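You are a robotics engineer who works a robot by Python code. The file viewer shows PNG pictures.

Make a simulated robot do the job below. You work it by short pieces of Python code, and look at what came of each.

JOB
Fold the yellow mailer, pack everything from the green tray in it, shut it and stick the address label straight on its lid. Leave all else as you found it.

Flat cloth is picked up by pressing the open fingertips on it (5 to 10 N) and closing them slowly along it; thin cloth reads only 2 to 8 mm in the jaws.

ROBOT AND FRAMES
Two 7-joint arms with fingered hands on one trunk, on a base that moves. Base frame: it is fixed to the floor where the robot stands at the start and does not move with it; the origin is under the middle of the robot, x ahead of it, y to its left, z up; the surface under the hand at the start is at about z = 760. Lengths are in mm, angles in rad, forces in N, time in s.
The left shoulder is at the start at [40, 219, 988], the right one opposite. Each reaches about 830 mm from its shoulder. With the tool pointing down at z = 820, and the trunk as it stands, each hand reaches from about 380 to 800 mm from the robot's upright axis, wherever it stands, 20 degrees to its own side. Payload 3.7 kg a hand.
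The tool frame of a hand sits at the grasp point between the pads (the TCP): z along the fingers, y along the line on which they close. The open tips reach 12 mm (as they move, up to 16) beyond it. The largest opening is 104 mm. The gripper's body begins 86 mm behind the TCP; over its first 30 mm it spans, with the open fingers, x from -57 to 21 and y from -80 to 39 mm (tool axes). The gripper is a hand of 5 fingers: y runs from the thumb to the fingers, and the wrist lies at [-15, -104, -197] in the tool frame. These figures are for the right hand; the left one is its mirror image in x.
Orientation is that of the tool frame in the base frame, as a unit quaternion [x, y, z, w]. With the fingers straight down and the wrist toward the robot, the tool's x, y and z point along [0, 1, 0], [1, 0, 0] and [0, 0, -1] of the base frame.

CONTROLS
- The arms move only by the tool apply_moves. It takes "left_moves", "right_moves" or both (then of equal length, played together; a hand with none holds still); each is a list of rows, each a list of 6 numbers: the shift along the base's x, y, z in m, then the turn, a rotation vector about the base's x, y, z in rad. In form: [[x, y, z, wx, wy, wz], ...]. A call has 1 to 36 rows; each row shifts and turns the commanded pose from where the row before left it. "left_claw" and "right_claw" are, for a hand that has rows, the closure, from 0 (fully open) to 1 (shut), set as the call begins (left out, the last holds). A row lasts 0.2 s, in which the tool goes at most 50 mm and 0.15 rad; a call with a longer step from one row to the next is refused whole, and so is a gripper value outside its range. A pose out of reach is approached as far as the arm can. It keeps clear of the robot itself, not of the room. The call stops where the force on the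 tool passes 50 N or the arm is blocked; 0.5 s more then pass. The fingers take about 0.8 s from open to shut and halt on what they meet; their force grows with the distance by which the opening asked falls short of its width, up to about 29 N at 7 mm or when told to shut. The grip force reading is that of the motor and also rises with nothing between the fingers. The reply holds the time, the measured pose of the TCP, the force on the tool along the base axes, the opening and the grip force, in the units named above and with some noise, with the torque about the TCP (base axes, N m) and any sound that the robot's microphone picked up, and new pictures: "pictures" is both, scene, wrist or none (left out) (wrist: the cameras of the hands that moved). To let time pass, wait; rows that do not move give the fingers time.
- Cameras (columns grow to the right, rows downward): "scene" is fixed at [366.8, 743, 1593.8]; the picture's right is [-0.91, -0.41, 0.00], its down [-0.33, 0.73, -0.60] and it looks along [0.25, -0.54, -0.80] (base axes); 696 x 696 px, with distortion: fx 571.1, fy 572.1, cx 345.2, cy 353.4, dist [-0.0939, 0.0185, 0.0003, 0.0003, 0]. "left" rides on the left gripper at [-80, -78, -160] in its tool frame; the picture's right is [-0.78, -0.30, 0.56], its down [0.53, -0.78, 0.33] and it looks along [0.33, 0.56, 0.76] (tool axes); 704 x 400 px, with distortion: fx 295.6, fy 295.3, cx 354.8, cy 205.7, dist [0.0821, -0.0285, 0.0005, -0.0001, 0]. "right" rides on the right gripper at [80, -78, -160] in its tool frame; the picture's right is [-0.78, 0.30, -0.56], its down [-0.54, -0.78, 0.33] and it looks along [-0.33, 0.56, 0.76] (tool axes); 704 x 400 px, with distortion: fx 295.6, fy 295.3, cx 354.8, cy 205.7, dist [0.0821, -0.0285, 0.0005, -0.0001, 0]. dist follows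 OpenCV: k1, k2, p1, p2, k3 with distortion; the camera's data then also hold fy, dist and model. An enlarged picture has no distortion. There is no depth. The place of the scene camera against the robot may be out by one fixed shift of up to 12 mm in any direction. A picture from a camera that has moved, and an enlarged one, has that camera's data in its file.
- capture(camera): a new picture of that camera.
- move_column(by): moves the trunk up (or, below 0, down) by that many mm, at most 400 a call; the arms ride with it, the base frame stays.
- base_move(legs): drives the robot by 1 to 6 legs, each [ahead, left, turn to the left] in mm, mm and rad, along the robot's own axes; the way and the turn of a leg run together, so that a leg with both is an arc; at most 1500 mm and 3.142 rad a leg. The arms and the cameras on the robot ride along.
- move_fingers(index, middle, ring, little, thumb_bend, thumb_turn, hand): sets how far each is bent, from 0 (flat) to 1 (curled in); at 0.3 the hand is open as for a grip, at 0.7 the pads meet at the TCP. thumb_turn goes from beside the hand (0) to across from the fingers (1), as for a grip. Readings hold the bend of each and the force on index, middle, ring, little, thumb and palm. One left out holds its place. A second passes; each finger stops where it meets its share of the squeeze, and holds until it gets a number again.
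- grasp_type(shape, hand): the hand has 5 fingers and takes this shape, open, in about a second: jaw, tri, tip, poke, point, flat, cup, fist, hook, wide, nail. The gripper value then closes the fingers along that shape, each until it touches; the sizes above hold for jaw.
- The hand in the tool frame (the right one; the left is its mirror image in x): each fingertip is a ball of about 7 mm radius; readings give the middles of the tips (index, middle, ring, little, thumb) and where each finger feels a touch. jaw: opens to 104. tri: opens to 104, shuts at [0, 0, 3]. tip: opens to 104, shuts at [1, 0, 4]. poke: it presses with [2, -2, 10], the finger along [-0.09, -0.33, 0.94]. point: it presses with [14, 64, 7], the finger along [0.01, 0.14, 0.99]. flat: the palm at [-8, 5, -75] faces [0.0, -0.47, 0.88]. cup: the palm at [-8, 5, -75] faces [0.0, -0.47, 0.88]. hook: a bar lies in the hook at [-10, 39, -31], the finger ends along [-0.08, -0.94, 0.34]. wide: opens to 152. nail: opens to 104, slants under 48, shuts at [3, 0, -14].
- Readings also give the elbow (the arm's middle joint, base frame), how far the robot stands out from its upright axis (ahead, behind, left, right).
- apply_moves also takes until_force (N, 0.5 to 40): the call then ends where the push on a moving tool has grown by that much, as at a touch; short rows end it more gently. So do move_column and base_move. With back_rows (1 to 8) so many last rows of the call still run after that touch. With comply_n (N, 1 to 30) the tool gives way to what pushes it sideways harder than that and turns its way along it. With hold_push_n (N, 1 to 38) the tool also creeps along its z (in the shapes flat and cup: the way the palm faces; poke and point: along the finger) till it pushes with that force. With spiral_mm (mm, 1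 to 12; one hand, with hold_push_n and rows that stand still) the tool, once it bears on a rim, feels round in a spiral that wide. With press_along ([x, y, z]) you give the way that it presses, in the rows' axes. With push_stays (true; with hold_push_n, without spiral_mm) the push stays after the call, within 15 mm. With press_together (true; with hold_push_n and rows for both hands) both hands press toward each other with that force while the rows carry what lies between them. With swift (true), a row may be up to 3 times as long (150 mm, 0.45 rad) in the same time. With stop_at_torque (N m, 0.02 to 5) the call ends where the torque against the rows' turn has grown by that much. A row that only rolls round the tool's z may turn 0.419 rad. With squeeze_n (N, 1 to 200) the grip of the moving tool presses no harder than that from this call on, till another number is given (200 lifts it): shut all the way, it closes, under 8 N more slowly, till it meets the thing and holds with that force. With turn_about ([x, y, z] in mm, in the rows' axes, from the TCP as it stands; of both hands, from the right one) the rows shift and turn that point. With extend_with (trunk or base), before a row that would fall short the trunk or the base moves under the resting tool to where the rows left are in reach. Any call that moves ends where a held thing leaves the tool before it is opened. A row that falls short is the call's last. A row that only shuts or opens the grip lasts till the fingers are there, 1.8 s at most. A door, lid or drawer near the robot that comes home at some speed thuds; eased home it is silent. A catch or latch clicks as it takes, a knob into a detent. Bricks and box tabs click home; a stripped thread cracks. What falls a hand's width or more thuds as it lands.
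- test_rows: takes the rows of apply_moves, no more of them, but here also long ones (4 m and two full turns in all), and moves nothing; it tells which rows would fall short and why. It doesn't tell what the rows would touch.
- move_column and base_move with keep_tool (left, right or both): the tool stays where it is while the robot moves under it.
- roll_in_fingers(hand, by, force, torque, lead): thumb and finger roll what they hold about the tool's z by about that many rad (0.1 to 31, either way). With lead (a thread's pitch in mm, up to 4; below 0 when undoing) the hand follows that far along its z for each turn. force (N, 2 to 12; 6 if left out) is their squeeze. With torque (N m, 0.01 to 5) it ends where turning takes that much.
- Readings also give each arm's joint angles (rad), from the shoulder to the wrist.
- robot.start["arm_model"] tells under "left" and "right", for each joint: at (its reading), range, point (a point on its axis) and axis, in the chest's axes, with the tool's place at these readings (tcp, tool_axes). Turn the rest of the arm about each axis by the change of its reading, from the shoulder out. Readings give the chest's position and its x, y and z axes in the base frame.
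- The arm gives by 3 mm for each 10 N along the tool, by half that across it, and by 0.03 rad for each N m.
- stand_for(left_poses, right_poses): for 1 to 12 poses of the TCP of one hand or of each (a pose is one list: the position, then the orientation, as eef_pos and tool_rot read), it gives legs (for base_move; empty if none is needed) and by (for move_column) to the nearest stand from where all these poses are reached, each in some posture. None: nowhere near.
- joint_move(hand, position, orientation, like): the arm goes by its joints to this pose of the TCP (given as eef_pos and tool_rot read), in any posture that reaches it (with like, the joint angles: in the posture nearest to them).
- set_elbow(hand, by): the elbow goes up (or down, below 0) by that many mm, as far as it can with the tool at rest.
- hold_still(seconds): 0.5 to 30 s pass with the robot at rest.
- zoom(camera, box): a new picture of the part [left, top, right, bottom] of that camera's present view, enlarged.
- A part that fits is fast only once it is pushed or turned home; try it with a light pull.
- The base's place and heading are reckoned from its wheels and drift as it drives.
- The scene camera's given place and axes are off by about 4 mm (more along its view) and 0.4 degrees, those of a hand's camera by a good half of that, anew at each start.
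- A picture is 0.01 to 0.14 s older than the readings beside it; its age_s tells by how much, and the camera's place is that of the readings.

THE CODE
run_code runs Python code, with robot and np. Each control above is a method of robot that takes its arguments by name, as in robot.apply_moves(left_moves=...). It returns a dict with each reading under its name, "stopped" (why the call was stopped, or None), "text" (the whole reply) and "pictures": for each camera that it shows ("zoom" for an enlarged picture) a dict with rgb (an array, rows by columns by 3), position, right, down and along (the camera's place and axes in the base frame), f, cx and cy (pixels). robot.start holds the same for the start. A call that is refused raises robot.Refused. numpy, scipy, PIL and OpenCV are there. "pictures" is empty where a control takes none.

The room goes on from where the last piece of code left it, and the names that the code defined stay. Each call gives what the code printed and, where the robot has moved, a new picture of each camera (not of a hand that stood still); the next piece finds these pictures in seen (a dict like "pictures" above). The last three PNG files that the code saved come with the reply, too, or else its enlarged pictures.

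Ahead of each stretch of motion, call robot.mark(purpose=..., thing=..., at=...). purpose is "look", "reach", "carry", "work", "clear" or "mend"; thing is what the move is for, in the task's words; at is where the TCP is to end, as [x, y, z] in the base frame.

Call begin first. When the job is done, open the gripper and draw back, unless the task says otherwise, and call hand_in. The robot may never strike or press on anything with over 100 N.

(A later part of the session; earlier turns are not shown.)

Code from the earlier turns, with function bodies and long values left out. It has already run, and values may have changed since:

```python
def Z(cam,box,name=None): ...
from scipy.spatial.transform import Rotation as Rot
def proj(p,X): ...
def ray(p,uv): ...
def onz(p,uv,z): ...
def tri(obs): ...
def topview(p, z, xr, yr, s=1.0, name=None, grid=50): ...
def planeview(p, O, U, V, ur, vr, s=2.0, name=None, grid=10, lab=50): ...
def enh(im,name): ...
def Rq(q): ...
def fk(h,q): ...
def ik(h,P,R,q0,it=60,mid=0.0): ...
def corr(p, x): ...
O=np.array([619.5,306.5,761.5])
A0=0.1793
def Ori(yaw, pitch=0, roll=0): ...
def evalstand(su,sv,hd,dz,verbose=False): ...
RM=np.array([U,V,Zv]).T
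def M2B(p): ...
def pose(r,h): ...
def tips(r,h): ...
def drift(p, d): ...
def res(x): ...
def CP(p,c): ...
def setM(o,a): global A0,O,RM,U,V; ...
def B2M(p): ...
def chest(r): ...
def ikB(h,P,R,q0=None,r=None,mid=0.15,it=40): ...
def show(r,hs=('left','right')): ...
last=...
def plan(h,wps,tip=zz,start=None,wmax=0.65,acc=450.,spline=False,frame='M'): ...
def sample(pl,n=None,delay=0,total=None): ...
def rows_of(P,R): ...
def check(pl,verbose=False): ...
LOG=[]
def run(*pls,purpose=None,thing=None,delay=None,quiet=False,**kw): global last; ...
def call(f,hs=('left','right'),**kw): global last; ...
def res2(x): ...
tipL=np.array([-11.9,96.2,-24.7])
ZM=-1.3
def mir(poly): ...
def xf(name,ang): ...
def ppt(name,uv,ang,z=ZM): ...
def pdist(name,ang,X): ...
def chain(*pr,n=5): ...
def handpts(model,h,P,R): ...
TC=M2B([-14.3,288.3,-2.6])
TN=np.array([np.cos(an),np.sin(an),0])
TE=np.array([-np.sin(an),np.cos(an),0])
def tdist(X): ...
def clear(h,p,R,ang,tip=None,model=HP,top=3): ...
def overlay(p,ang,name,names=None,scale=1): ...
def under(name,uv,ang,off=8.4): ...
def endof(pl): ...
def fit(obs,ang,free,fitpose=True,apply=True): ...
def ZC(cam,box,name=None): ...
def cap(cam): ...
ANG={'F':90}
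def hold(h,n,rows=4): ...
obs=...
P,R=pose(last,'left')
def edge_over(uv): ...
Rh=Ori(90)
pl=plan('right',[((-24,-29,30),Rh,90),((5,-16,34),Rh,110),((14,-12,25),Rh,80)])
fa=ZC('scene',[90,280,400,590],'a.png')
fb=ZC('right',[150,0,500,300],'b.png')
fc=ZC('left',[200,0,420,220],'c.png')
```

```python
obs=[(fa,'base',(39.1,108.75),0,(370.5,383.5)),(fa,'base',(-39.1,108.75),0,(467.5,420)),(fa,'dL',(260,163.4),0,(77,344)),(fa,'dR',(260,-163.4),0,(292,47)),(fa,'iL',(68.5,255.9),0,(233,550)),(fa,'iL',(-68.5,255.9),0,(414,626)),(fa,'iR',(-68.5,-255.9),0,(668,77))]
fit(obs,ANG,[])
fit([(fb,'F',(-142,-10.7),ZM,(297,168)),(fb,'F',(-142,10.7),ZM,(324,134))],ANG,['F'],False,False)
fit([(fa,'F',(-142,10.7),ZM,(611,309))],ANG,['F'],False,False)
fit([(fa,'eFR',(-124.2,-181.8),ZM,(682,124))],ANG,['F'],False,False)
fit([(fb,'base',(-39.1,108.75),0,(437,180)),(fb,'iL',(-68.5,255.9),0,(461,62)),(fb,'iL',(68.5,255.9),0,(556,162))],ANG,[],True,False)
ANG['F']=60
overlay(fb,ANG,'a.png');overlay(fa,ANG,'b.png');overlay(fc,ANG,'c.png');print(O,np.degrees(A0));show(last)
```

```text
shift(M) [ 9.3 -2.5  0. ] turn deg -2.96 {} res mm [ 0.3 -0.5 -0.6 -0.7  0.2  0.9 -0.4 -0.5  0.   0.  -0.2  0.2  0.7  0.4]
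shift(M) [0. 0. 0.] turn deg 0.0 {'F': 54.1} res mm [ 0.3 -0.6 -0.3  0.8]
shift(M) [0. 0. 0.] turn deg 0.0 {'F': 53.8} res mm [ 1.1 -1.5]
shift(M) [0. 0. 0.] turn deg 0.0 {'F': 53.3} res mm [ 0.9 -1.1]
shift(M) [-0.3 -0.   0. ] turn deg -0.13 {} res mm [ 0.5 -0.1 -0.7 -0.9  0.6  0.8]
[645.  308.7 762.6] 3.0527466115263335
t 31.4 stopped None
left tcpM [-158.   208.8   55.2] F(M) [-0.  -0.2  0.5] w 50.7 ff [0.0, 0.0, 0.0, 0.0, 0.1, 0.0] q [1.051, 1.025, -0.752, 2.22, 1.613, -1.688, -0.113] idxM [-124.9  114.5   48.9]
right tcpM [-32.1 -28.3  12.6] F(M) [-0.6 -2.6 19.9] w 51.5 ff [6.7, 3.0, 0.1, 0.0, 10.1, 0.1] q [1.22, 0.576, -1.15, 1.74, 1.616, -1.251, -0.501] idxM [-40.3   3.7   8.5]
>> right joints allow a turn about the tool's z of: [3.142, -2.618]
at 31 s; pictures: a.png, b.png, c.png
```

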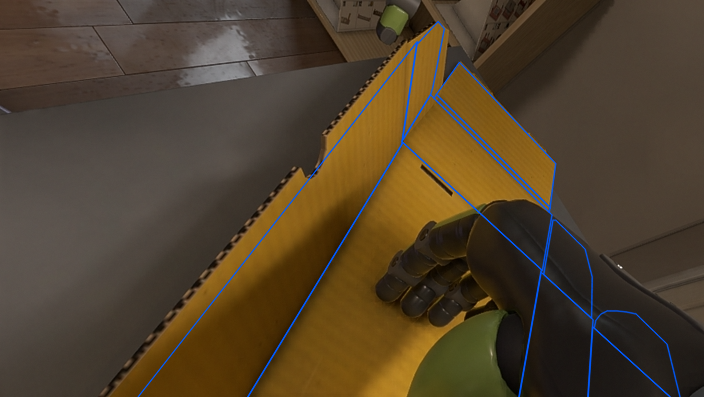

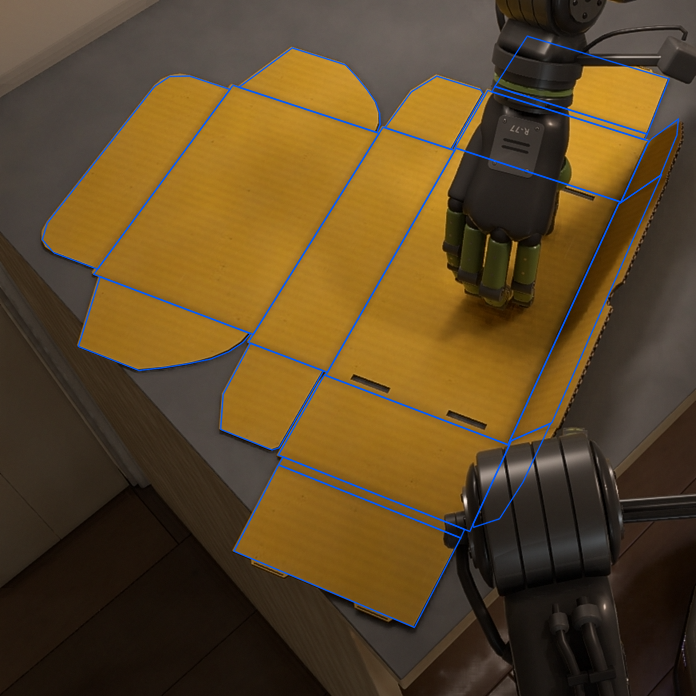

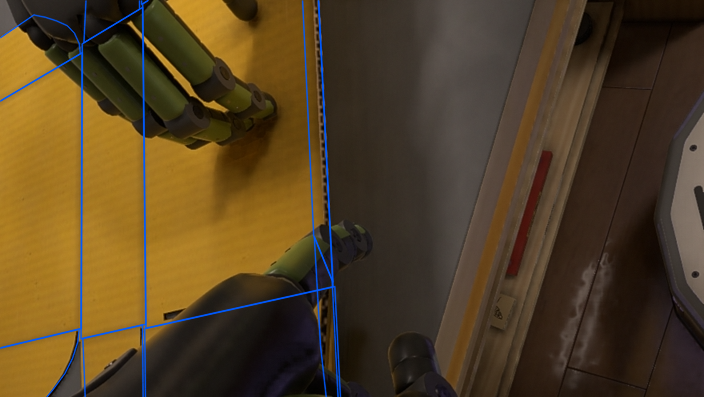

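```python
ANG['F']=54
Rh=Ori(90)
pl=plan('right',[((-31,-28,29),Rh,90),((2,-16,33),Rh,120),((15,-12,22),Rh,80)])
r=run(pl,purpose='reach',thing='yellow mailer (hold down)',right_claw=0.4)
if not r['stopped']: hold('right',22,5)
overlay(ZC('scene',[90,280,400,590]),ANG,'a.png')
FW=[(54,(-129,92),-72,-19),(70,(-128,80),-70,-20),(90,(-127,70),-66,-22),(110,(-127,66),-62,-24),(128,(-127,66),-58,-26),(142,(-127,66),-56,-28),(151,(-127,66),-55,-29)]
wp=[]
for a,uv,y,p in FW:
    print(a,end=' ');t=under('F',uv,{'F':a});clear('left',t,Ori(y,p),{'F':a});wp.append((t,Ori(y,p),70))
pl=plan('left',wp,tipL);check(pl)
```

```text
t 32.7 stopped None
right tcpM [ 12.7 -11.1  12.8] F(M) [-2.3 -1.   4.4] w 62.7 ff [0.6, 3.9, 0.0, 0.1, 0.1, 0.0] q [1.255, 0.475, -1.15, 1.539, 1.59, -1.26, -0.517] idxM [ 7.  26.2  8.4]
>> right joints allow a turn about the tool's z of: [3.491, -2.269]
t 34.2 stopped None
right tcpM [13.1 -9.  10.4] F(M) [-1.5 -0.6 21. ] w 60.7 ff [0.0, 10.2, 0.0, 0.1, 11.2, 0.1] q [1.25, 0.475, -1.148, 1.541, 1.583, -1.251, -0.518] idxM [ 8.4 29.   7.4]
>> right joints allow a turn about the tool's z of: [3.491, -2.269]
54 [-113.2   92.    38. ]  | index: F -6 eFL 2 table 34 | rest: eFL 16 F 35 table 55
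70 [-100.6   80.    46.3]  | index: F -2 eFL 13 table 42 | rest: eFL 16 F 29 table 64
90 [-82.7  70.   51.4]  | index: F 0 eFL 25 base 45 | rest: eFL 19 F 31 table 71
110 [-64.2  66.   51.1]  | index: F 0 eFL 33 base 44 | rest: eFL 25 F 34 table 73
128 [-48.5  66.   45.4]  | index: F 0 eFL 36 base 38 | rest: eFL 33 F 40 oL 68
142 [-37.9  66.   37.8]  | index: F 0 base 31 table 33 | rest: eFL 39 F 45 base 61
151 [-32.3  66.   31.6]  | index: F 0 base 25 table 27 | rest: eFL 43 F 46 base 56
left rows 10 margin 0.3 err 0.0 elbow z 921
every row is in reach
left fingertips at the last pose, as now bent (base frame): [[608.0, 372.0, 794.0], [579.0, 444.0, 872.0], [591.0, 453.0, 878.0], [603.0, 458.0, 882.0], [568.0, 412.0, 826.0]]
at 34 s; pictures: scene, right, a.png
```

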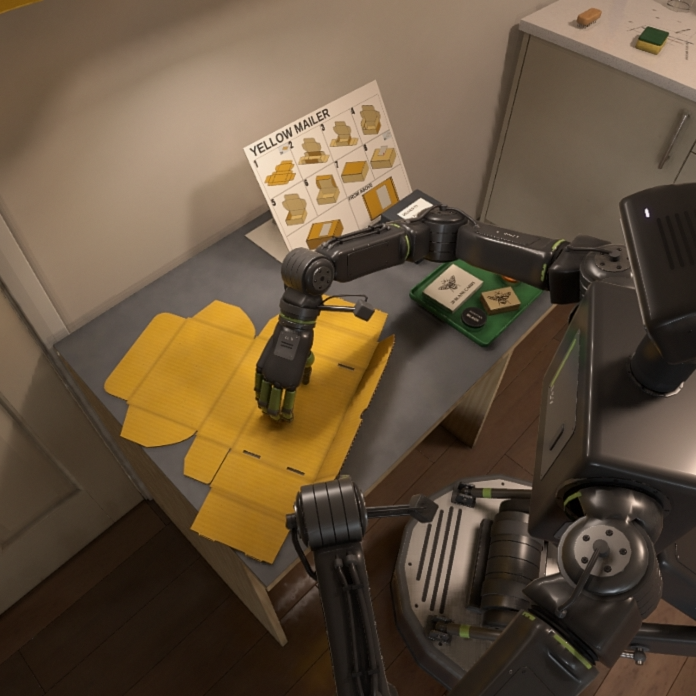

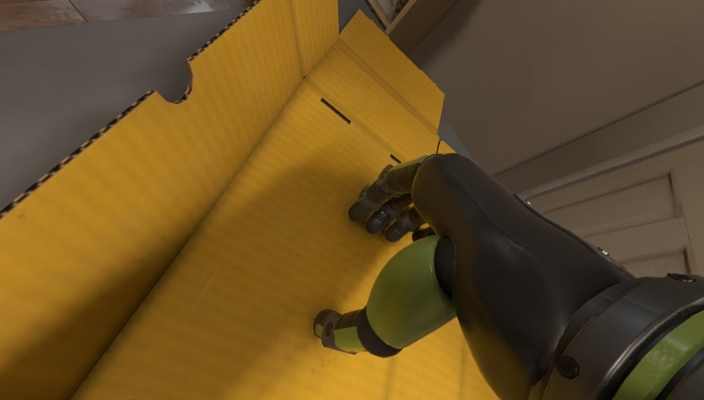

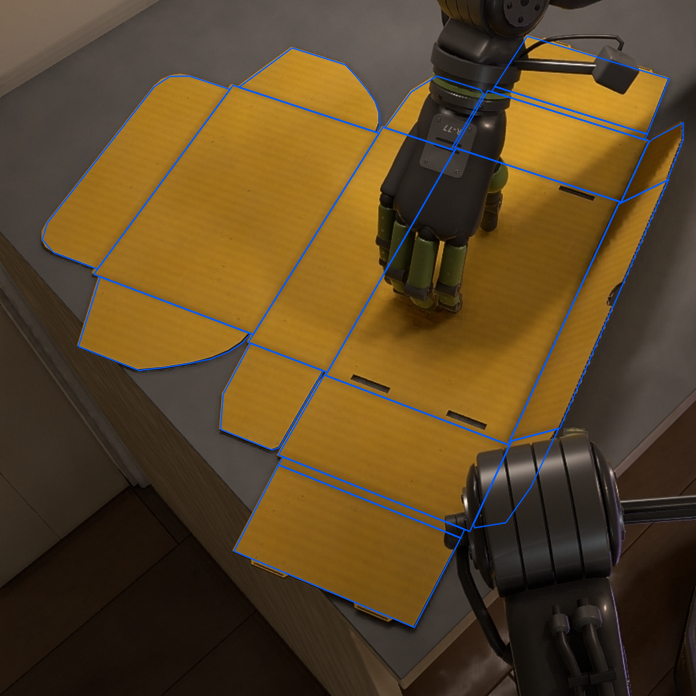

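```python
run(pl,purpose='work',thing='yellow mailer front wall');show(last,['right'])
fa=ZC('scene',[90,280,400,590],'a.png');fb=ZC('right',[150,0,500,300],'b.png');fc=ZC('left',[150,0,450,260],'c.png')
```

```text
t 36.7 stopped None
left tcpM [-81.7 150.2  60.4] F(M) [-10.2   2.9   8.7] w 52.0 ff [13.9, 0.1, 0.0, 0.0, 0.0, 0.1] q [1.398, 0.677, -1.154, 1.868, 1.522, -1.747, 0.075] idxM [-38.   63.1  36.6]
>> left joints allow a turn about the tool's z of: [2.094, -2.967]
t 36.7 stopped None
right tcpM [13.4 -9.5 10.8] F(M) [ 0.8 -1.8 21.1] w 62.5 ff [1.0, 9.7, 0.0, 0.0, 11.0, 0.0] q [1.246, 0.475, -1.147, 1.539, 1.58, -1.246, -0.522] idxM [ 7.7 29.4  7.4]
>> left joints allow a turn about the tool's z of: [2.094, -2.967]
at 37 s; pictures: scene, left, a.png, b.png, c.png
```

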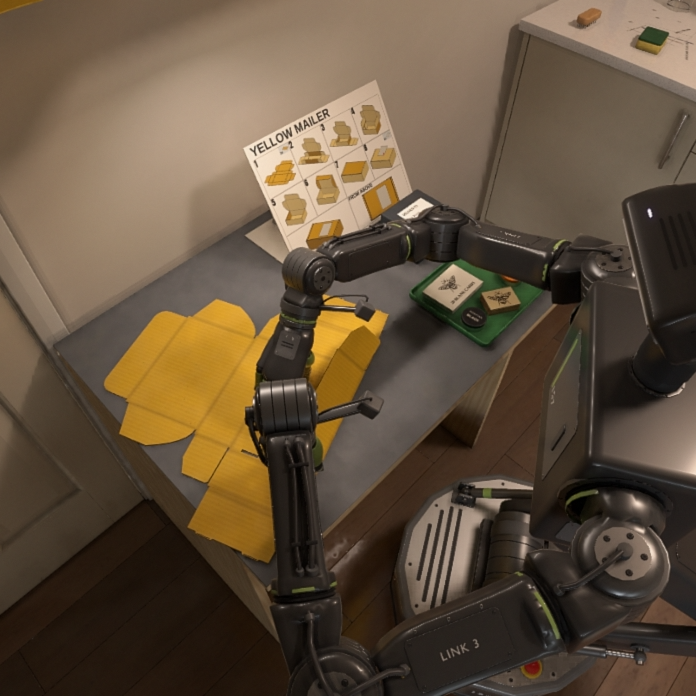

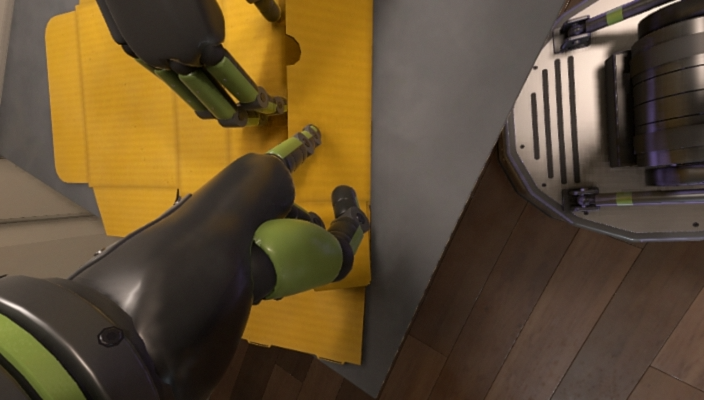

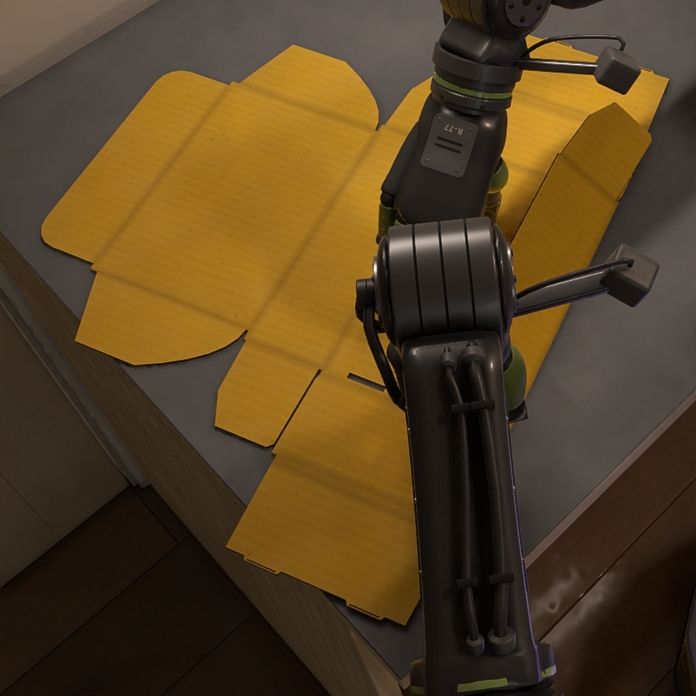

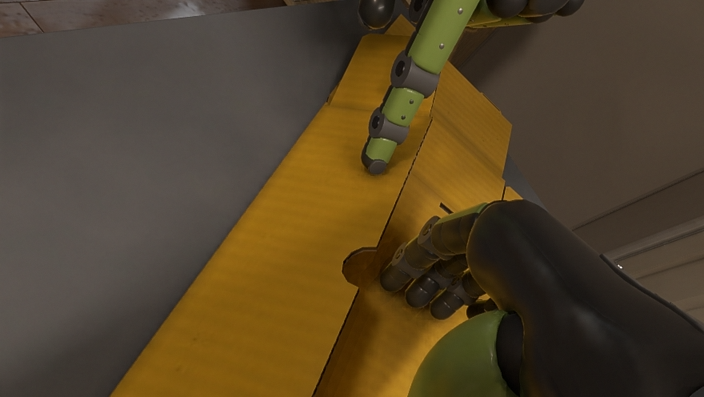

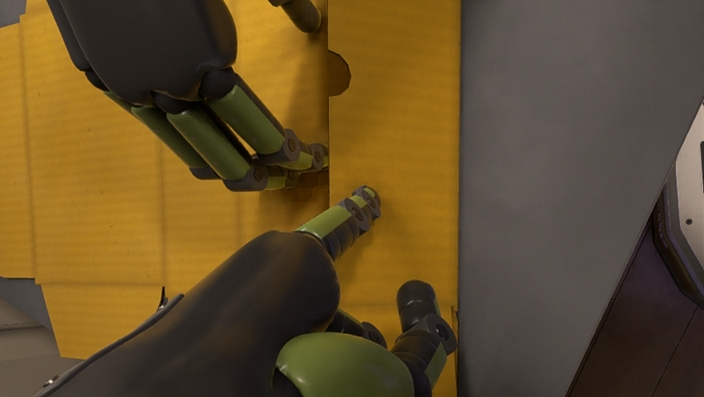

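```python
obs=[(fa,'dL',(260,163.4),0,(75,340)),(fa,'dR',(260,-163.4),0,(294,45)),(fa,'iL',(68.5,255.9),0,(226,547)),(fa,'iL',(-68.5,255.9),0,(406,625)),(fa,'iR',(-68.5,-255.9),0,(668,79))]
fit(obs,ANG,[])
A2=dict(ANG,F=140)
fit([(fb,'F',(-142,-10.7),ZM-1.3,(358,287)),(fb,'F',(-142,10.7),ZM-1.3,(377,247))],A2,['F'],False,False)
fit([(fc,'F',(-142,10.7),ZM-1.3,(329,96)),(fc,'F',(-142,-10.7),ZM-1.3,(328,50))],A2,['F'],False,False)
fit([(fa,'eFR',(-124.2,-181.8),ZM,(614,102))],A2,['F'],False,False)
fit([(fa,'F',(-142,-112.4),ZM,(558,153))],A2,['F'],False,False)
show(last);print(last['left_touch'],last['left_fingertips'])
overlay(fb,A2,'a.png');overlay(fa,A2,'b.png');overlay(fc,A2,'c.png')
```

```text
shift(M) [2.2 0.6 0. ] turn deg -0.72 {} res mm [-0.2  0.3 -1.  -0.6  0.3 -0.2 -0.3  0.2  1.2 -0.1]
shift(M) [0. 0. 0.] turn deg 0.0 {'F': 139.6} res mm [ 1.4 -0.2  0.6 -0.3]
shift(M) [0. 0. 0.] turn deg 0.0 {'F': 143.7} res mm [0.9 0.1 1.2 0.3]
shift(M) [0. 0. 0.] turn deg 0.0 {'F': 127.7} res mm [0.2 0.8]
shift(M) [0. 0. 0.] turn deg 0.0 {'F': 139.9} res mm [0.2 0.4]
t 36.7 stopped None
left tcpM [-85.7 148.6  60.4] F(M) [-10.2   2.8   8.7] w 52.0 ff [13.9, 0.1, 0.0, 0.0, 0.0, 0.1] q [1.398, 0.677, -1.154, 1.868, 1.522, -1.747, 0.075] idxM [-40.9  62.1  36.6]
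right tcpM [11.4 -9.9 10.8] F(M) [ 0.8 -1.8 21.1] w 62.5 ff [1.0, 9.7, 0.0, 0.0, 11.0, 0.0] q [1.246, 0.475, -1.147, 1.539, 1.58, -1.246, -0.522] idxM [ 5.1 28.9  7.4]
>> left joints allow a turn about the tool's z of: [2.094, -2.967]
[[-8.2, 104.8, -27.0], None, None, None, None] [[-11.6, 96.6, -24.4], [10.8, -7.2, -57.6], [24.7, -10.3, -62.1], [37.7, -9.4, -67.7], [-18.6, 30.8, -25.7]]
at 37 s; pictures: a.png, b.png, c.png
```

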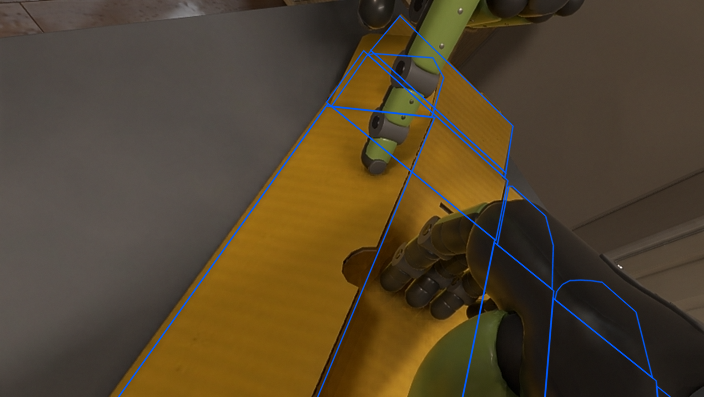

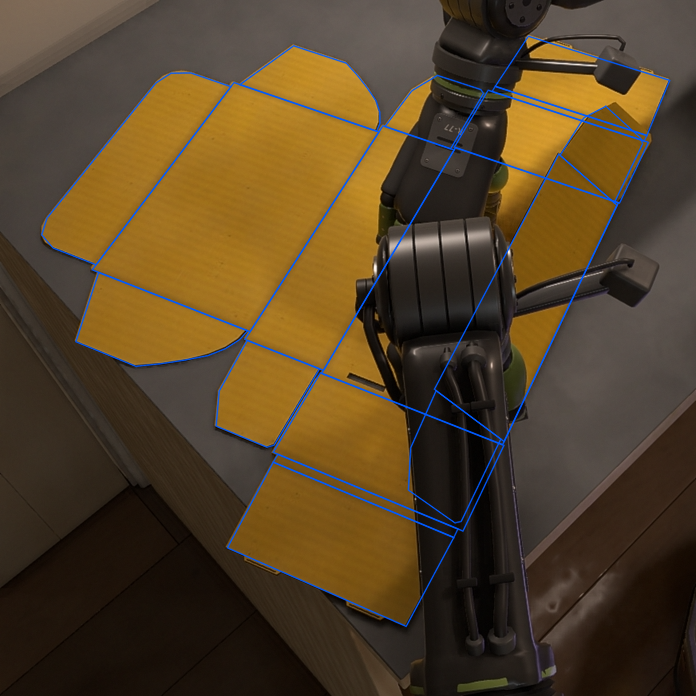

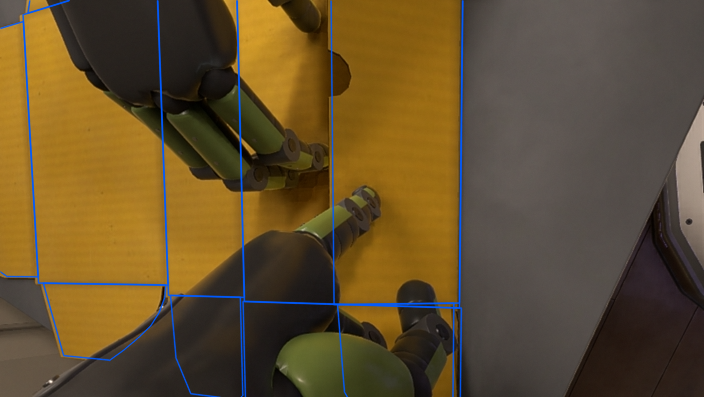

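```python
robot.mark(purpose='work',thing='yellow mailer front wall',at=[float(a) for a in last['left_eef_pos']])
call('hold_still',seconds=1.5)
wp=[(under('F',(-127,70),{'F':118}),Ori(-60,-26),60),(under('F',(-127,85),{'F':95}),Ori(-66,-24),70),(under('F',(-126,115),{'F':75}),Ori(-70,-22),80),((-116,150,38),Ori(-72,-22),90)]
pl=plan('left',wp,tipL);check(pl)
run(pl,purpose='reach',thing='yellow mailer front left ear');show(last,['right'])
fa=ZC('scene',[90,280,400,590],'a.png');fb=ZC('right',[100,0,500,300],'b.png');fc=ZC('left',[150,0,450,260],'c.png')
```

```text
t 38.2 stopped None
left tcpM [-86.5 148.8  60.1] F(M) [-10.6   2.8   9. ] w 52.0 ff [13.6, 0.1, 0.1, 0.1, 0.1, 0.0] q [1.395, 0.681, -1.154, 1.871, 1.52, -1.744, 0.077] idxM [-41.1  61.3  37.4]
right tcpM [ 12.5 -11.5  12.1] F(M) [ 3.8 -1.3 21.5] w 62.7 ff [0.7, 9.9, 0.1, 0.0, 10.9, 0.1] q [1.248, 0.475, -1.148, 1.539, 1.576, -1.246, -0.52] idxM [ 6.9 26.1  8.5]
left rows 9 margin 0.31 err 0.0 elbow z 963
every row is in reach
left fingertips at the last pose, as now bent (base frame): [[531.0, 453.0, 794.0], [521.0, 540.0, 865.0], [534.0, 546.0, 871.0], [547.0, 548.0, 875.0], [503.0, 508.0, 821.0]]
t 40.6 stopped None
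left tcpM [-131.6  247.1   47.6] F(M) [-0.2 -0.5 -1.5] w 52.0 ff [0.1, 0.0, 0.0, 0.0, 0.0, 0.0] q [1.255, 1.068, -1.026, 2.049, 1.644, -1.653, -0.386] idxM [-110.1  149.4   32.4]
>> left joints allow a turn about the tool's z of: [2.793, -3.142]
t 40.6 stopped None
right tcpM [ 12.1 -10.8  13.3] F(M) [ 1.  -1.2 22.3] w 62.6 ff [0.8, 10.8, 0.1, 0.0, 11.1, 0.0] q [1.25, 0.473, -1.148, 1.539, 1.578, -1.248, -0.52] idxM [ 6.4 26.8  9.7]
>> left joints allow a turn about the tool's z of: [2.793, -3.142]
at 41 s; pictures: scene, left, a.png, b.png, c.png
```

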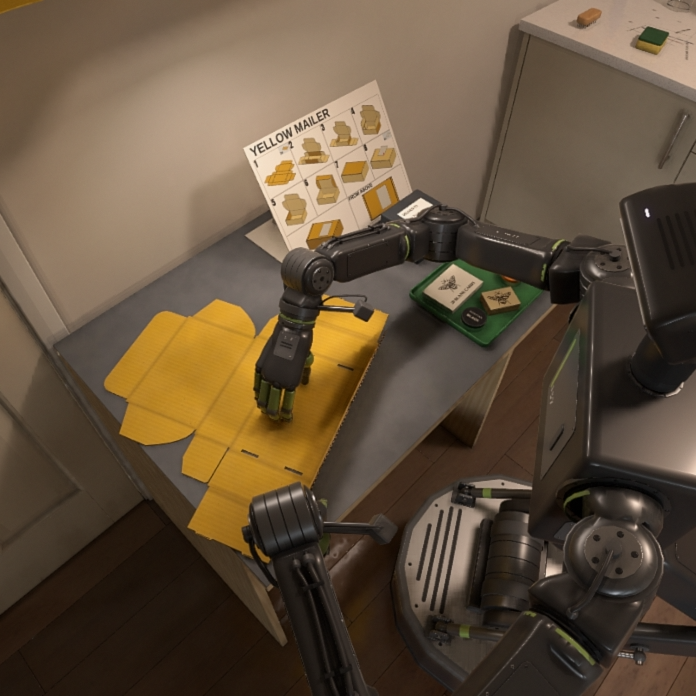

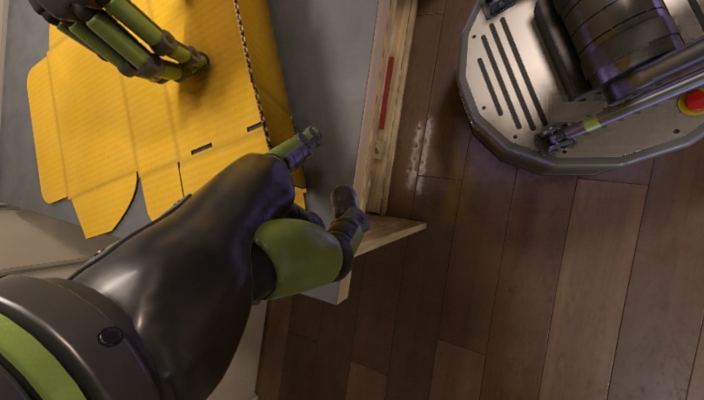

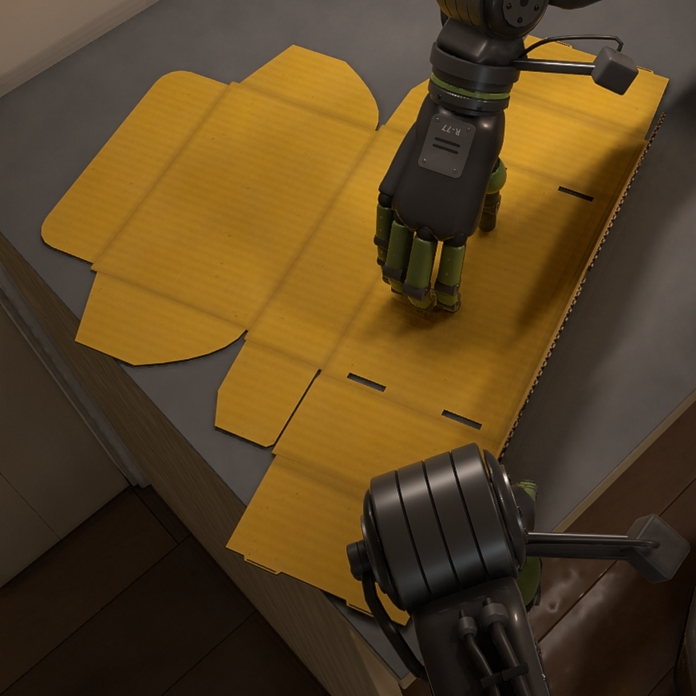

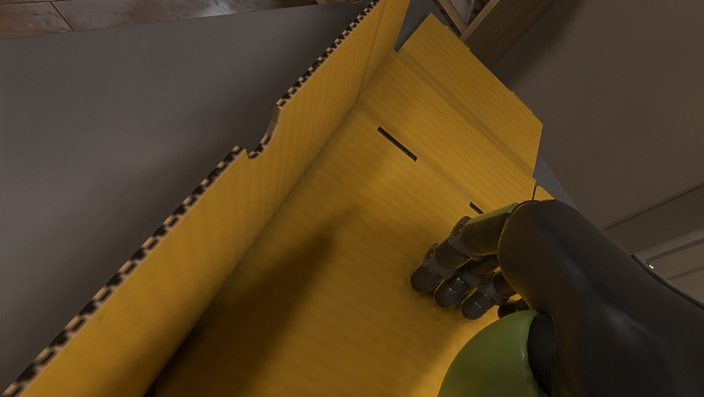

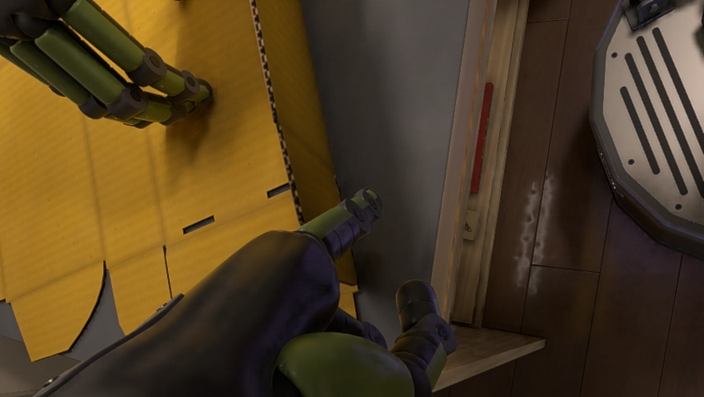

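```python
obs=[(fa,'base',(39.1,108.75),0,(366.5,382)),(fa,'base',(-39.1,108.75),0,(462,419)),(fa,'base',(-39.1,-108.75),0,(576,193)),(fa,'dL',(260,163.4),0,(75,340)),(fa,'dR',(260,-163.4),0,(294,45)),(fa,'iL',(68.5,255.9),0,(226,547)),(fa,'iR',(-68.5,-255.9),0,(668,79))]
fit(obs,ANG,[])
fit([(fb,'F',(-142,-10.7),ZM,(240,148)),(fb,'F',(-142,10.7),ZM,(279,103))],ANG,['F'],False,False)
fit([(fc,'F',(-142,112.4),ZM,(277,125))],ANG,['F'],False,False)
fit([(fa,'eFR',(-124.2,-181.8),ZM,(665,114))],ANG,['F'],False,False)
ANG['F']=75
overlay(fb,ANG,'a.png');overlay(fa,ANG,'b.png');overlay(fc,ANG,'c.png');print(O,np.degrees(A0));show(last)
print('overhang (front,left): dust',edge_over((260,163.4)),'wing near',edge_over((-68.5,255.9)),'wing far',edge_over((68.5,255.9)),'base corner',edge_over((-74,115)))
```

```text
shift(M) [-0.1  0.1  0. ] turn deg -0.01 {} res mm [ 0.1 -0.4 -0.2 -0.2 -0.5  0.7 -0.1  0.4 -0.9 -0.5  0.3 -0.1  1.3 -0. ]
shift(M) [0. 0. 0.] turn deg 0.0 {'F': 76.7} res mm [-0.1  0.2 -1.3  2.3]
shift(M) [0. 0. 0.] turn deg 0.0 {'F': 78.7} res mm [-1.2 -3.4]
shift(M) [0. 0. 0.] turn deg 0.0 {'F': 73.2} res mm [ 0.5 -0.9]
[647.  309.5 762.6] 2.324968418954715
t 40.6 stopped None
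left tcpM [-131.5  247.    47.6] F(M) [-0.2 -0.5 -1.5] w 52.0 ff [0.1, 0.0, 0.0, 0.0, 0.0, 0.0] q [1.255, 1.068, -1.026, 2.049, 1.644, -1.653, -0.386] idxM [-110.   149.3   32.4]
right tcpM [ 12.1 -10.9  13.3] F(M) [ 1.  -1.2 22.3] w 62.6 ff [0.8, 10.8, 0.1, 0.0, 11.1, 0.0] q [1.25, 0.473, -1.148, 1.539, 1.578, -1.248, -0.52] idxM [ 6.5 26.7  9.7]
>> left joints allow a turn about the tool's z of: [2.793, -3.142]
overhang (front,left): dust (-362.3, 12.4) wing near (-23.1, -25.0) wing far (-150.1, 26.3) base corner (-70.8, -157.7)
at 41 s; pictures: a.png, b.png, c.png
```

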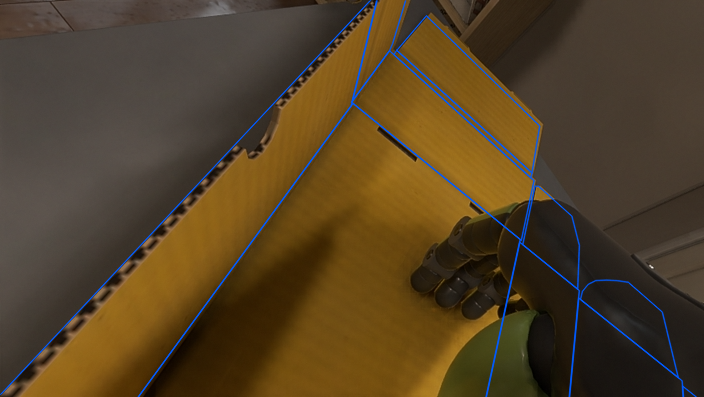

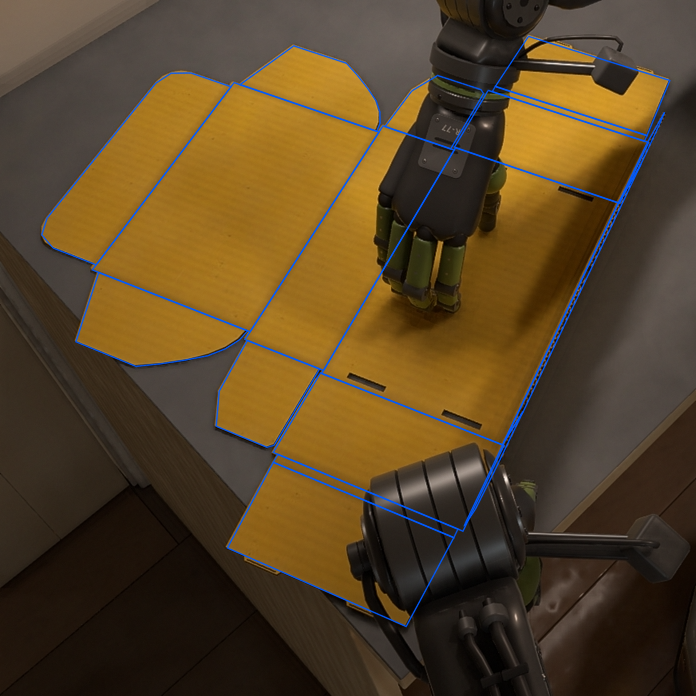

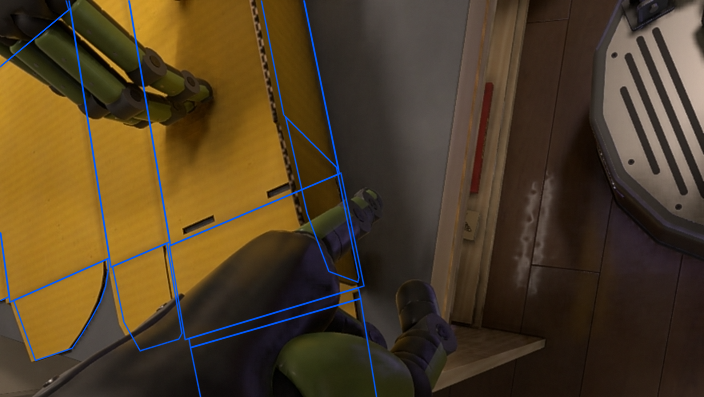

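```python
ANG['F']=76
def earpath(h,name,wall,steps,v=85,verbose=True):
    s=1 if name[-1]=='L' else -1;f=-1 if name[1]=='F' else 1;wp=[]
    for e,w,r_,hh,y,p in steps:
        an=dict(ANG);an[wall]=w;an[name]=e
        t=under(name,(f*(74.3+hh),s*(112.4+r_)),an)
        if verbose: print(e,end=' ');clear(h,t,Ori(y,p),an)
        wp.append((t,Ori(y,p),v))
    return wp
wp=earpath('left','eFL','F',[(0,77,44,32,-72,-22),(25,83,46,32,-74,-22),(50,84,47,32,-78,-22),(75,81,48,32,-83,-22),(100,75,48,32,-88,-22),(125,68,48,32,-92,-22),(150,62,48,32,-95,-22)])
pl=plan('left',wp,tipL);check(pl)
```

```text
0 [-89.7 156.4  28. ]  | index: eFL -2 table 24 oL 24 | rest: eFL 33 table 48 iL 59
25 [-66.5 157.6  31.9]  | index: eFL 0 oL 25 table 28 | rest: eFL 43 table 52 iL 52
50 [-47.2 149.   33.7]  | index: eFL 0 oL 27 table 29 | rest: eFL 50 iL 51 bL 53
75 [-35.7 132.9  37.2]  | index: eFL 0 oL 30 table 33 | rest: iL 55 bL 55 eFL 55
100 [-35.5 112.3  42.2]  | index: eFL 0 base 35 oL 35 | rest: eFL 58 oL 60 bL 61
125 [-45.4  91.7  44.9]  | index: eFL 0 F 36 base 38 | rest: eFL 52 F 54 oL 62
150 [-61.7  75.   41.6]  | index: eFL 0 F 23 base 35 | rest: eFL 39 F 39 oL 59
left rows 10 margin 0.37 err 0.0 elbow z 950
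every row is in reach
left fingertips at the last pose, as now bent (base frame): [[582.0, 381.0, 803.0], [608.0, 464.0, 872.0], [623.0, 465.0, 878.0], [635.0, 461.0, 882.0], [579.0, 442.0, 829.0]]
at 41 s; pictures: scene
```

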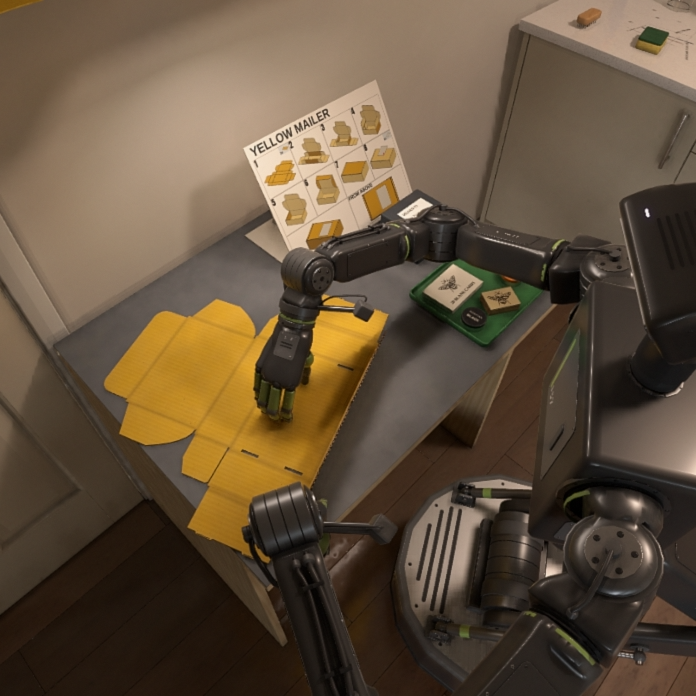

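```python
run(pl,purpose='work',thing='yellow mailer front left ear');show(last,['right'])
CMD={'left':endof(pl)}
fb=ZC('right',[100,0,500,300],'b.png');fc=ZC('left',[150,0,450,260],'c.png')
overlay(fb,dict(ANG,F=66,eFL=140),'a.png',['F','eFL','base'])
```

```text
t 43.1 stopped None
left tcpM [-40.7 173.   53.3] F(M) [0.5 0.8 0.3] w 46.4 ff [0.6, 0.0, 0.0, 0.0, 0.0, 0.2] q [1.356, 0.665, -1.1, 1.658, 1.625, -1.738, -0.782] idxM [-50.6  83.9  37.5]
>> left joints allow a turn about the tool's z of: [2.269, -3.665]
t 43.1 stopped None
right tcpM [ 12.1 -11.   13.6] F(M) [ 0.5 -0.9 21.3] w 63.7 ff [0.0, 11.8, 0.0, 0.0, 9.9, 0.0] q [1.25, 0.475, -1.148, 1.543, 1.58, -1.248, -0.517] idxM [ 6.5 26.6 10.1]
>> left joints allow a turn about the tool's z of: [2.269, -3.665]
at 45 s; pictures: scene, left, b.png, c.png, a.png
```

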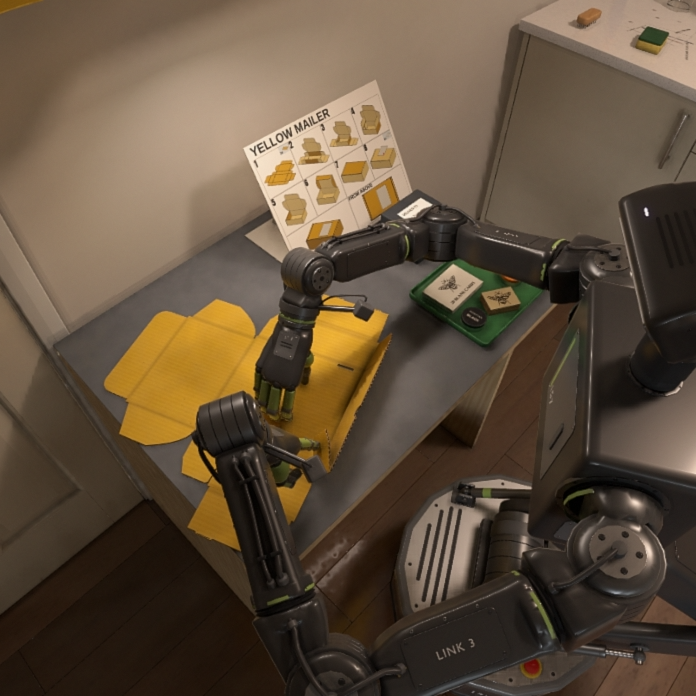

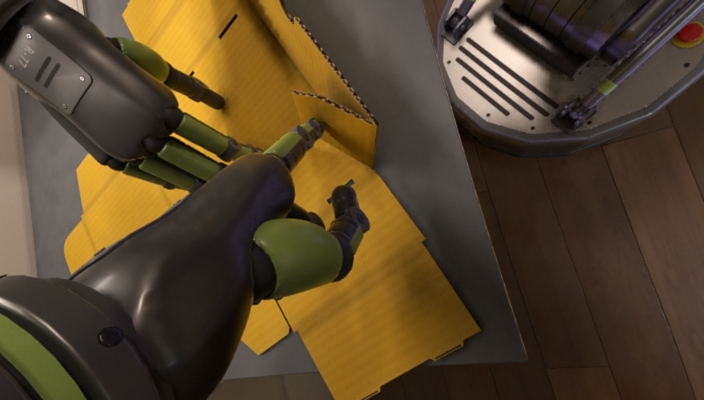

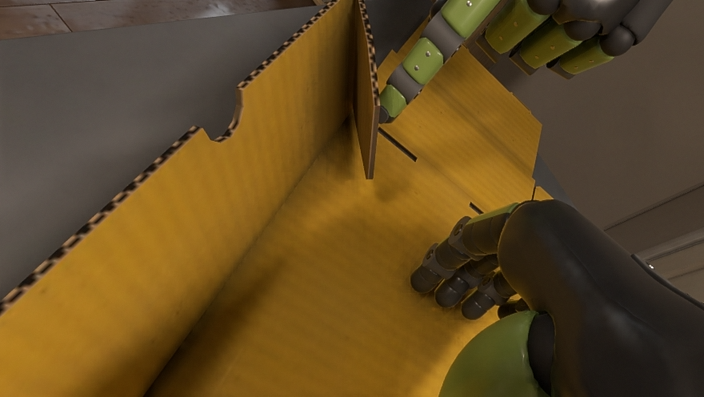

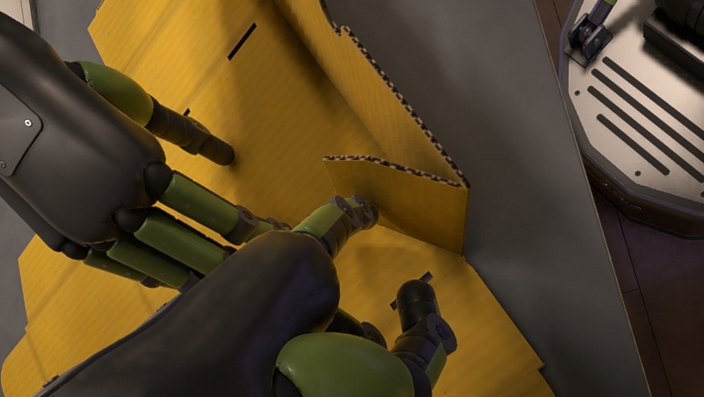

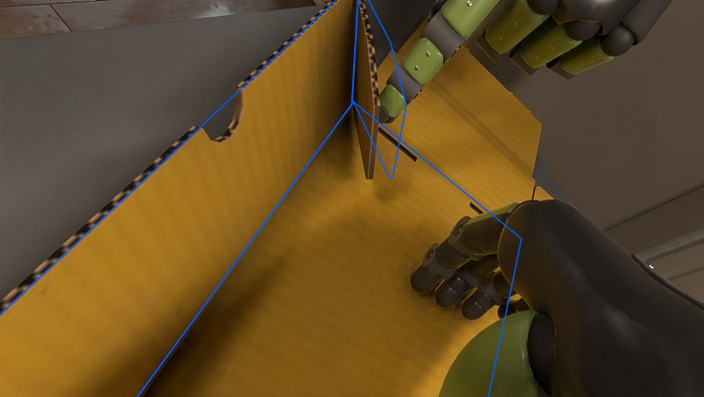

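```python
A2=dict(ANG,F=66,eFL=140)
fit([(fb,'F',(-142,-10.7),ZM,(197,128)),(fb,'F',(-142,10.7),ZM,(241,88)),(fb,'eFL',(-81.5,181.8),ZM,(370,179)),(fc,'F',(-142,112.4),ZM,(467,187)),(fc,'eFL',(-124.2,181.8),ZM,(324,158))],A2,['F','eFL'],False,True)
r=robot.capture(camera='left');print([k for k in r.keys()][:40]);print(r.get('left_fingertips'))
```

```text
shift(M) [0. 0. 0.] turn deg 0.0 {'F': 65.9, 'eFL': 148.3} res mm [ 0.8 -0.5 -0.5  0.3  1.8 -0.4 -2.4 -1.1  0.1 -2.2]
['stopped', 'text', 'taken', 'pictures']
None
at 46 s; pictures: none, as the robot has not moved
```

```python
wp=earpath('left','eFL','F',[(120,69,48,32,-92,-22),(92,76,48,34,-88,-20)],v=90,verbose=False)+[((-28,150,62),Ori(-85,-15),130),((-15,200,125),Ori(-80,-8),170)]
pl=plan('left',wp,tipL,start=CMD['left']);check(pl)
run(pl,purpose='clear',thing='yellow mailer front left ear');CMD['left']=endof(pl)
for r in LOG: print(r['time'],r['left_shape'],r['left_fingertips'][0],r['left_bend'][0],r['left_finger forces'][0],pose(r,'left')[1].T@np.array(r['left_ft_force']),r['left_gripper_force'])
fb=ZC('right',[100,0,500,300],'b.png');fc=ZC('left',[250,0,550,260],'c.png')
```

```text
left rows 8 margin 0.31 err 0.0 elbow z 952
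every row is in reach
left fingertips at the last pose, as now bent (base frame): [[621.0, 519.0, 879.0], [625.0, 609.0, 933.0], [639.0, 614.0, 939.0], [651.0, 615.0, 943.0], [604.0, 570.0, 897.0]]
t 48.0 stopped None
left tcpM [-20.6 301.2 112.6] F(M) [-0.4 -0.3 -0.3] w 50.3 ff [0.1, 0.1, 0.1, 0.1, 0.1, 0.0] q [1.374, 0.887, -0.911, 1.379, 1.789, -1.777, -0.956] idxM [-14.8 203.  122.1]
>> left joints allow a turn about the tool's z of: [1.745, -4.014]
10.0 jaw [-6.4, 57.6, 3.6] 0.3 0.0 [0.6 0.3 1.5] 0.1
11.4 jaw [-6.4, 57.6, 3.6] 0.3 0.0 [ 0.1 -0.5  0.7] 0.0
13.0 point [-14.1, 64.9, -1.2] 0.27 0.1 [-0.4 -0.3 -0.1] 0.0
15.1 fingers [-11.9, 96.2, -24.7] 0.0 0.1 [-0.5  0.4  0.7] 0.1
19.7 fingers [-10.9, 96.3, -24.8] 0.0 0.3 [-0.6 -0.  -0.2] 0.0
22.7 fingers [-15.8, 93.8, -21.9] 0.02 3.0 [-3.7 -0.7 -1. ] 0.8
24.2 fingers [-18.5, 100.4, -30.5] 0.0 2.8 [-2.5 -0.2  1.6] 1.0
25.5 fingers [-18.2, 97.7, -27.6] 0.0 4.2 [-3.8 -1.5  2.2] 1.6
27.6 fingers [-10.3, 98.8, -29.0] 0.0 0.5 [0.1 0.9 0.3] 0.3
29.6 fingers [-10.2, 97.0, -24.6] 0.0 0.7 [-0.6 -0.3  0.4] 0.1
31.4 fingers [-11.6, 96.3, -24.9] 0.0 0.0 [-0.1  0.  -0.5] 0.0
32.7 fingers [-11.6, 96.3, -24.9] 0.0 0.1 [-0.3  0.  -0.4] 0.1
34.2 fingers [-11.6, 96.3, -24.9] 0.0 0.0 [0.7 0.3 0.1] 0.0
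36.7 fingers [-11.6, 96.6, -24.4] 0.0 13.9 [ -6.9 -11.2  -3.8] 7.2
38.2 fingers [-12.0, 97.2, -25.4] 0.0 13.6 [ -7.2 -11.6  -4.1] 6.5
40.6 fingers [-12.0, 97.2, -25.4] 0.0 0.1 [-0.4  1.   1.2] 0.2
43.1 fingers [-2.1, 89.1, -18.6] 0.07 0.6 [ 0.5 -0.9  0. ] 0.1
48.0 fingers [-11.0, 95.4, -23.3] 0.0 0.1 [-0.5  0.3  0.3] 0.1
at 48 s; pictures: scene, left, b.png, c.png
```

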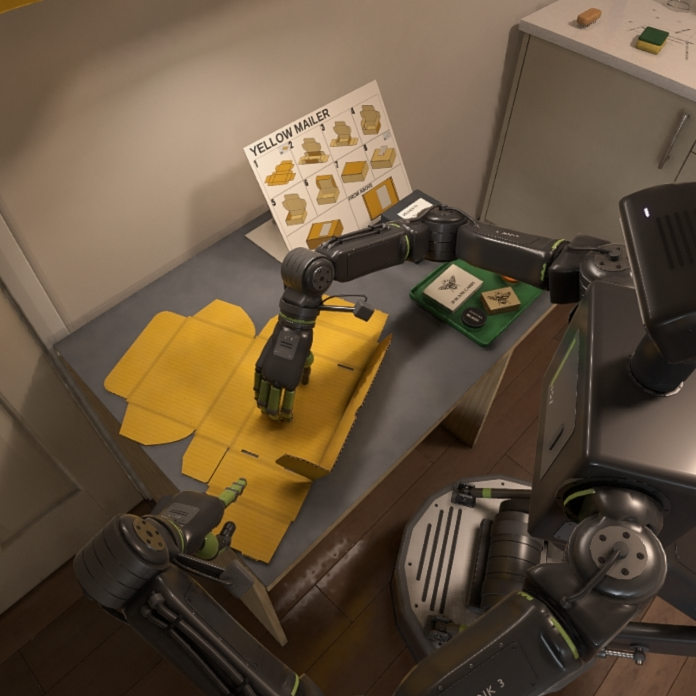

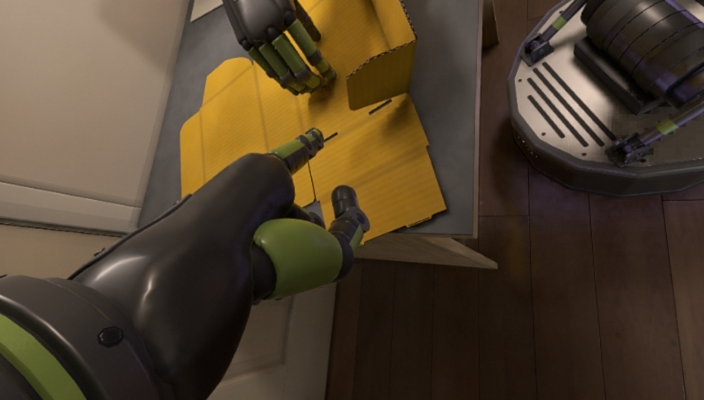

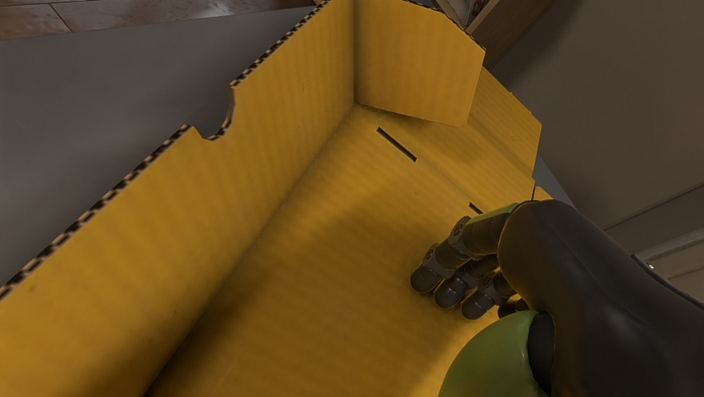

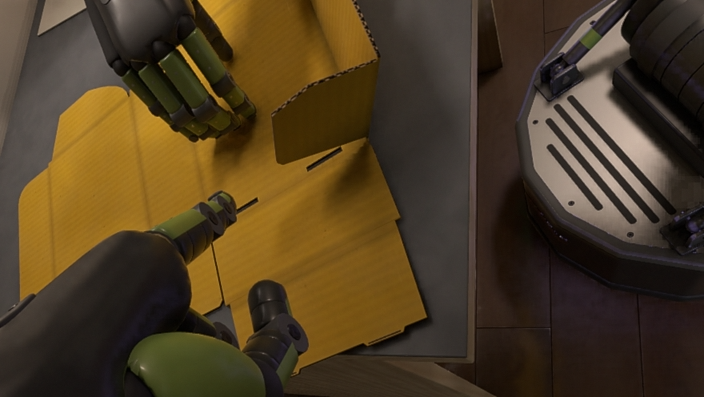

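```python
ANG['eFL']=85
fit([(fb,'F',(-142,-10.7),ZM,(187,126)),(fb,'F',(-142,10.7),ZM,(232,84)),(fb,'eFL',(-81.5,181.8),ZM,(467,121)),(fb,'eFL',(-124.2,181.8),ZM,(484,50)),(fc,'F',(-142,112.4),ZM,(377,58)),(fc,'eFL',(-124.2,181.8),ZM,(273,115))],ANG,['F','eFL'],False,True)
fa=ZC('scene',[170,330,420,580]);overlay(fa,ANG,'a.png');overlay(fb,ANG,'b.png');overlay(fc,ANG,'c.png')
```

```text
shift(M) [0. 0. 0.] turn deg 0.0 {'F': 63.6, 'eFL': 82.5} res mm [ 1.5 -0.7  0.2  0.9 -0.7  0.2  1.2  0.1  1.2 -3.4  0.6 -0.1]
at 48 s; pictures: a.png, b.png, c.png
```

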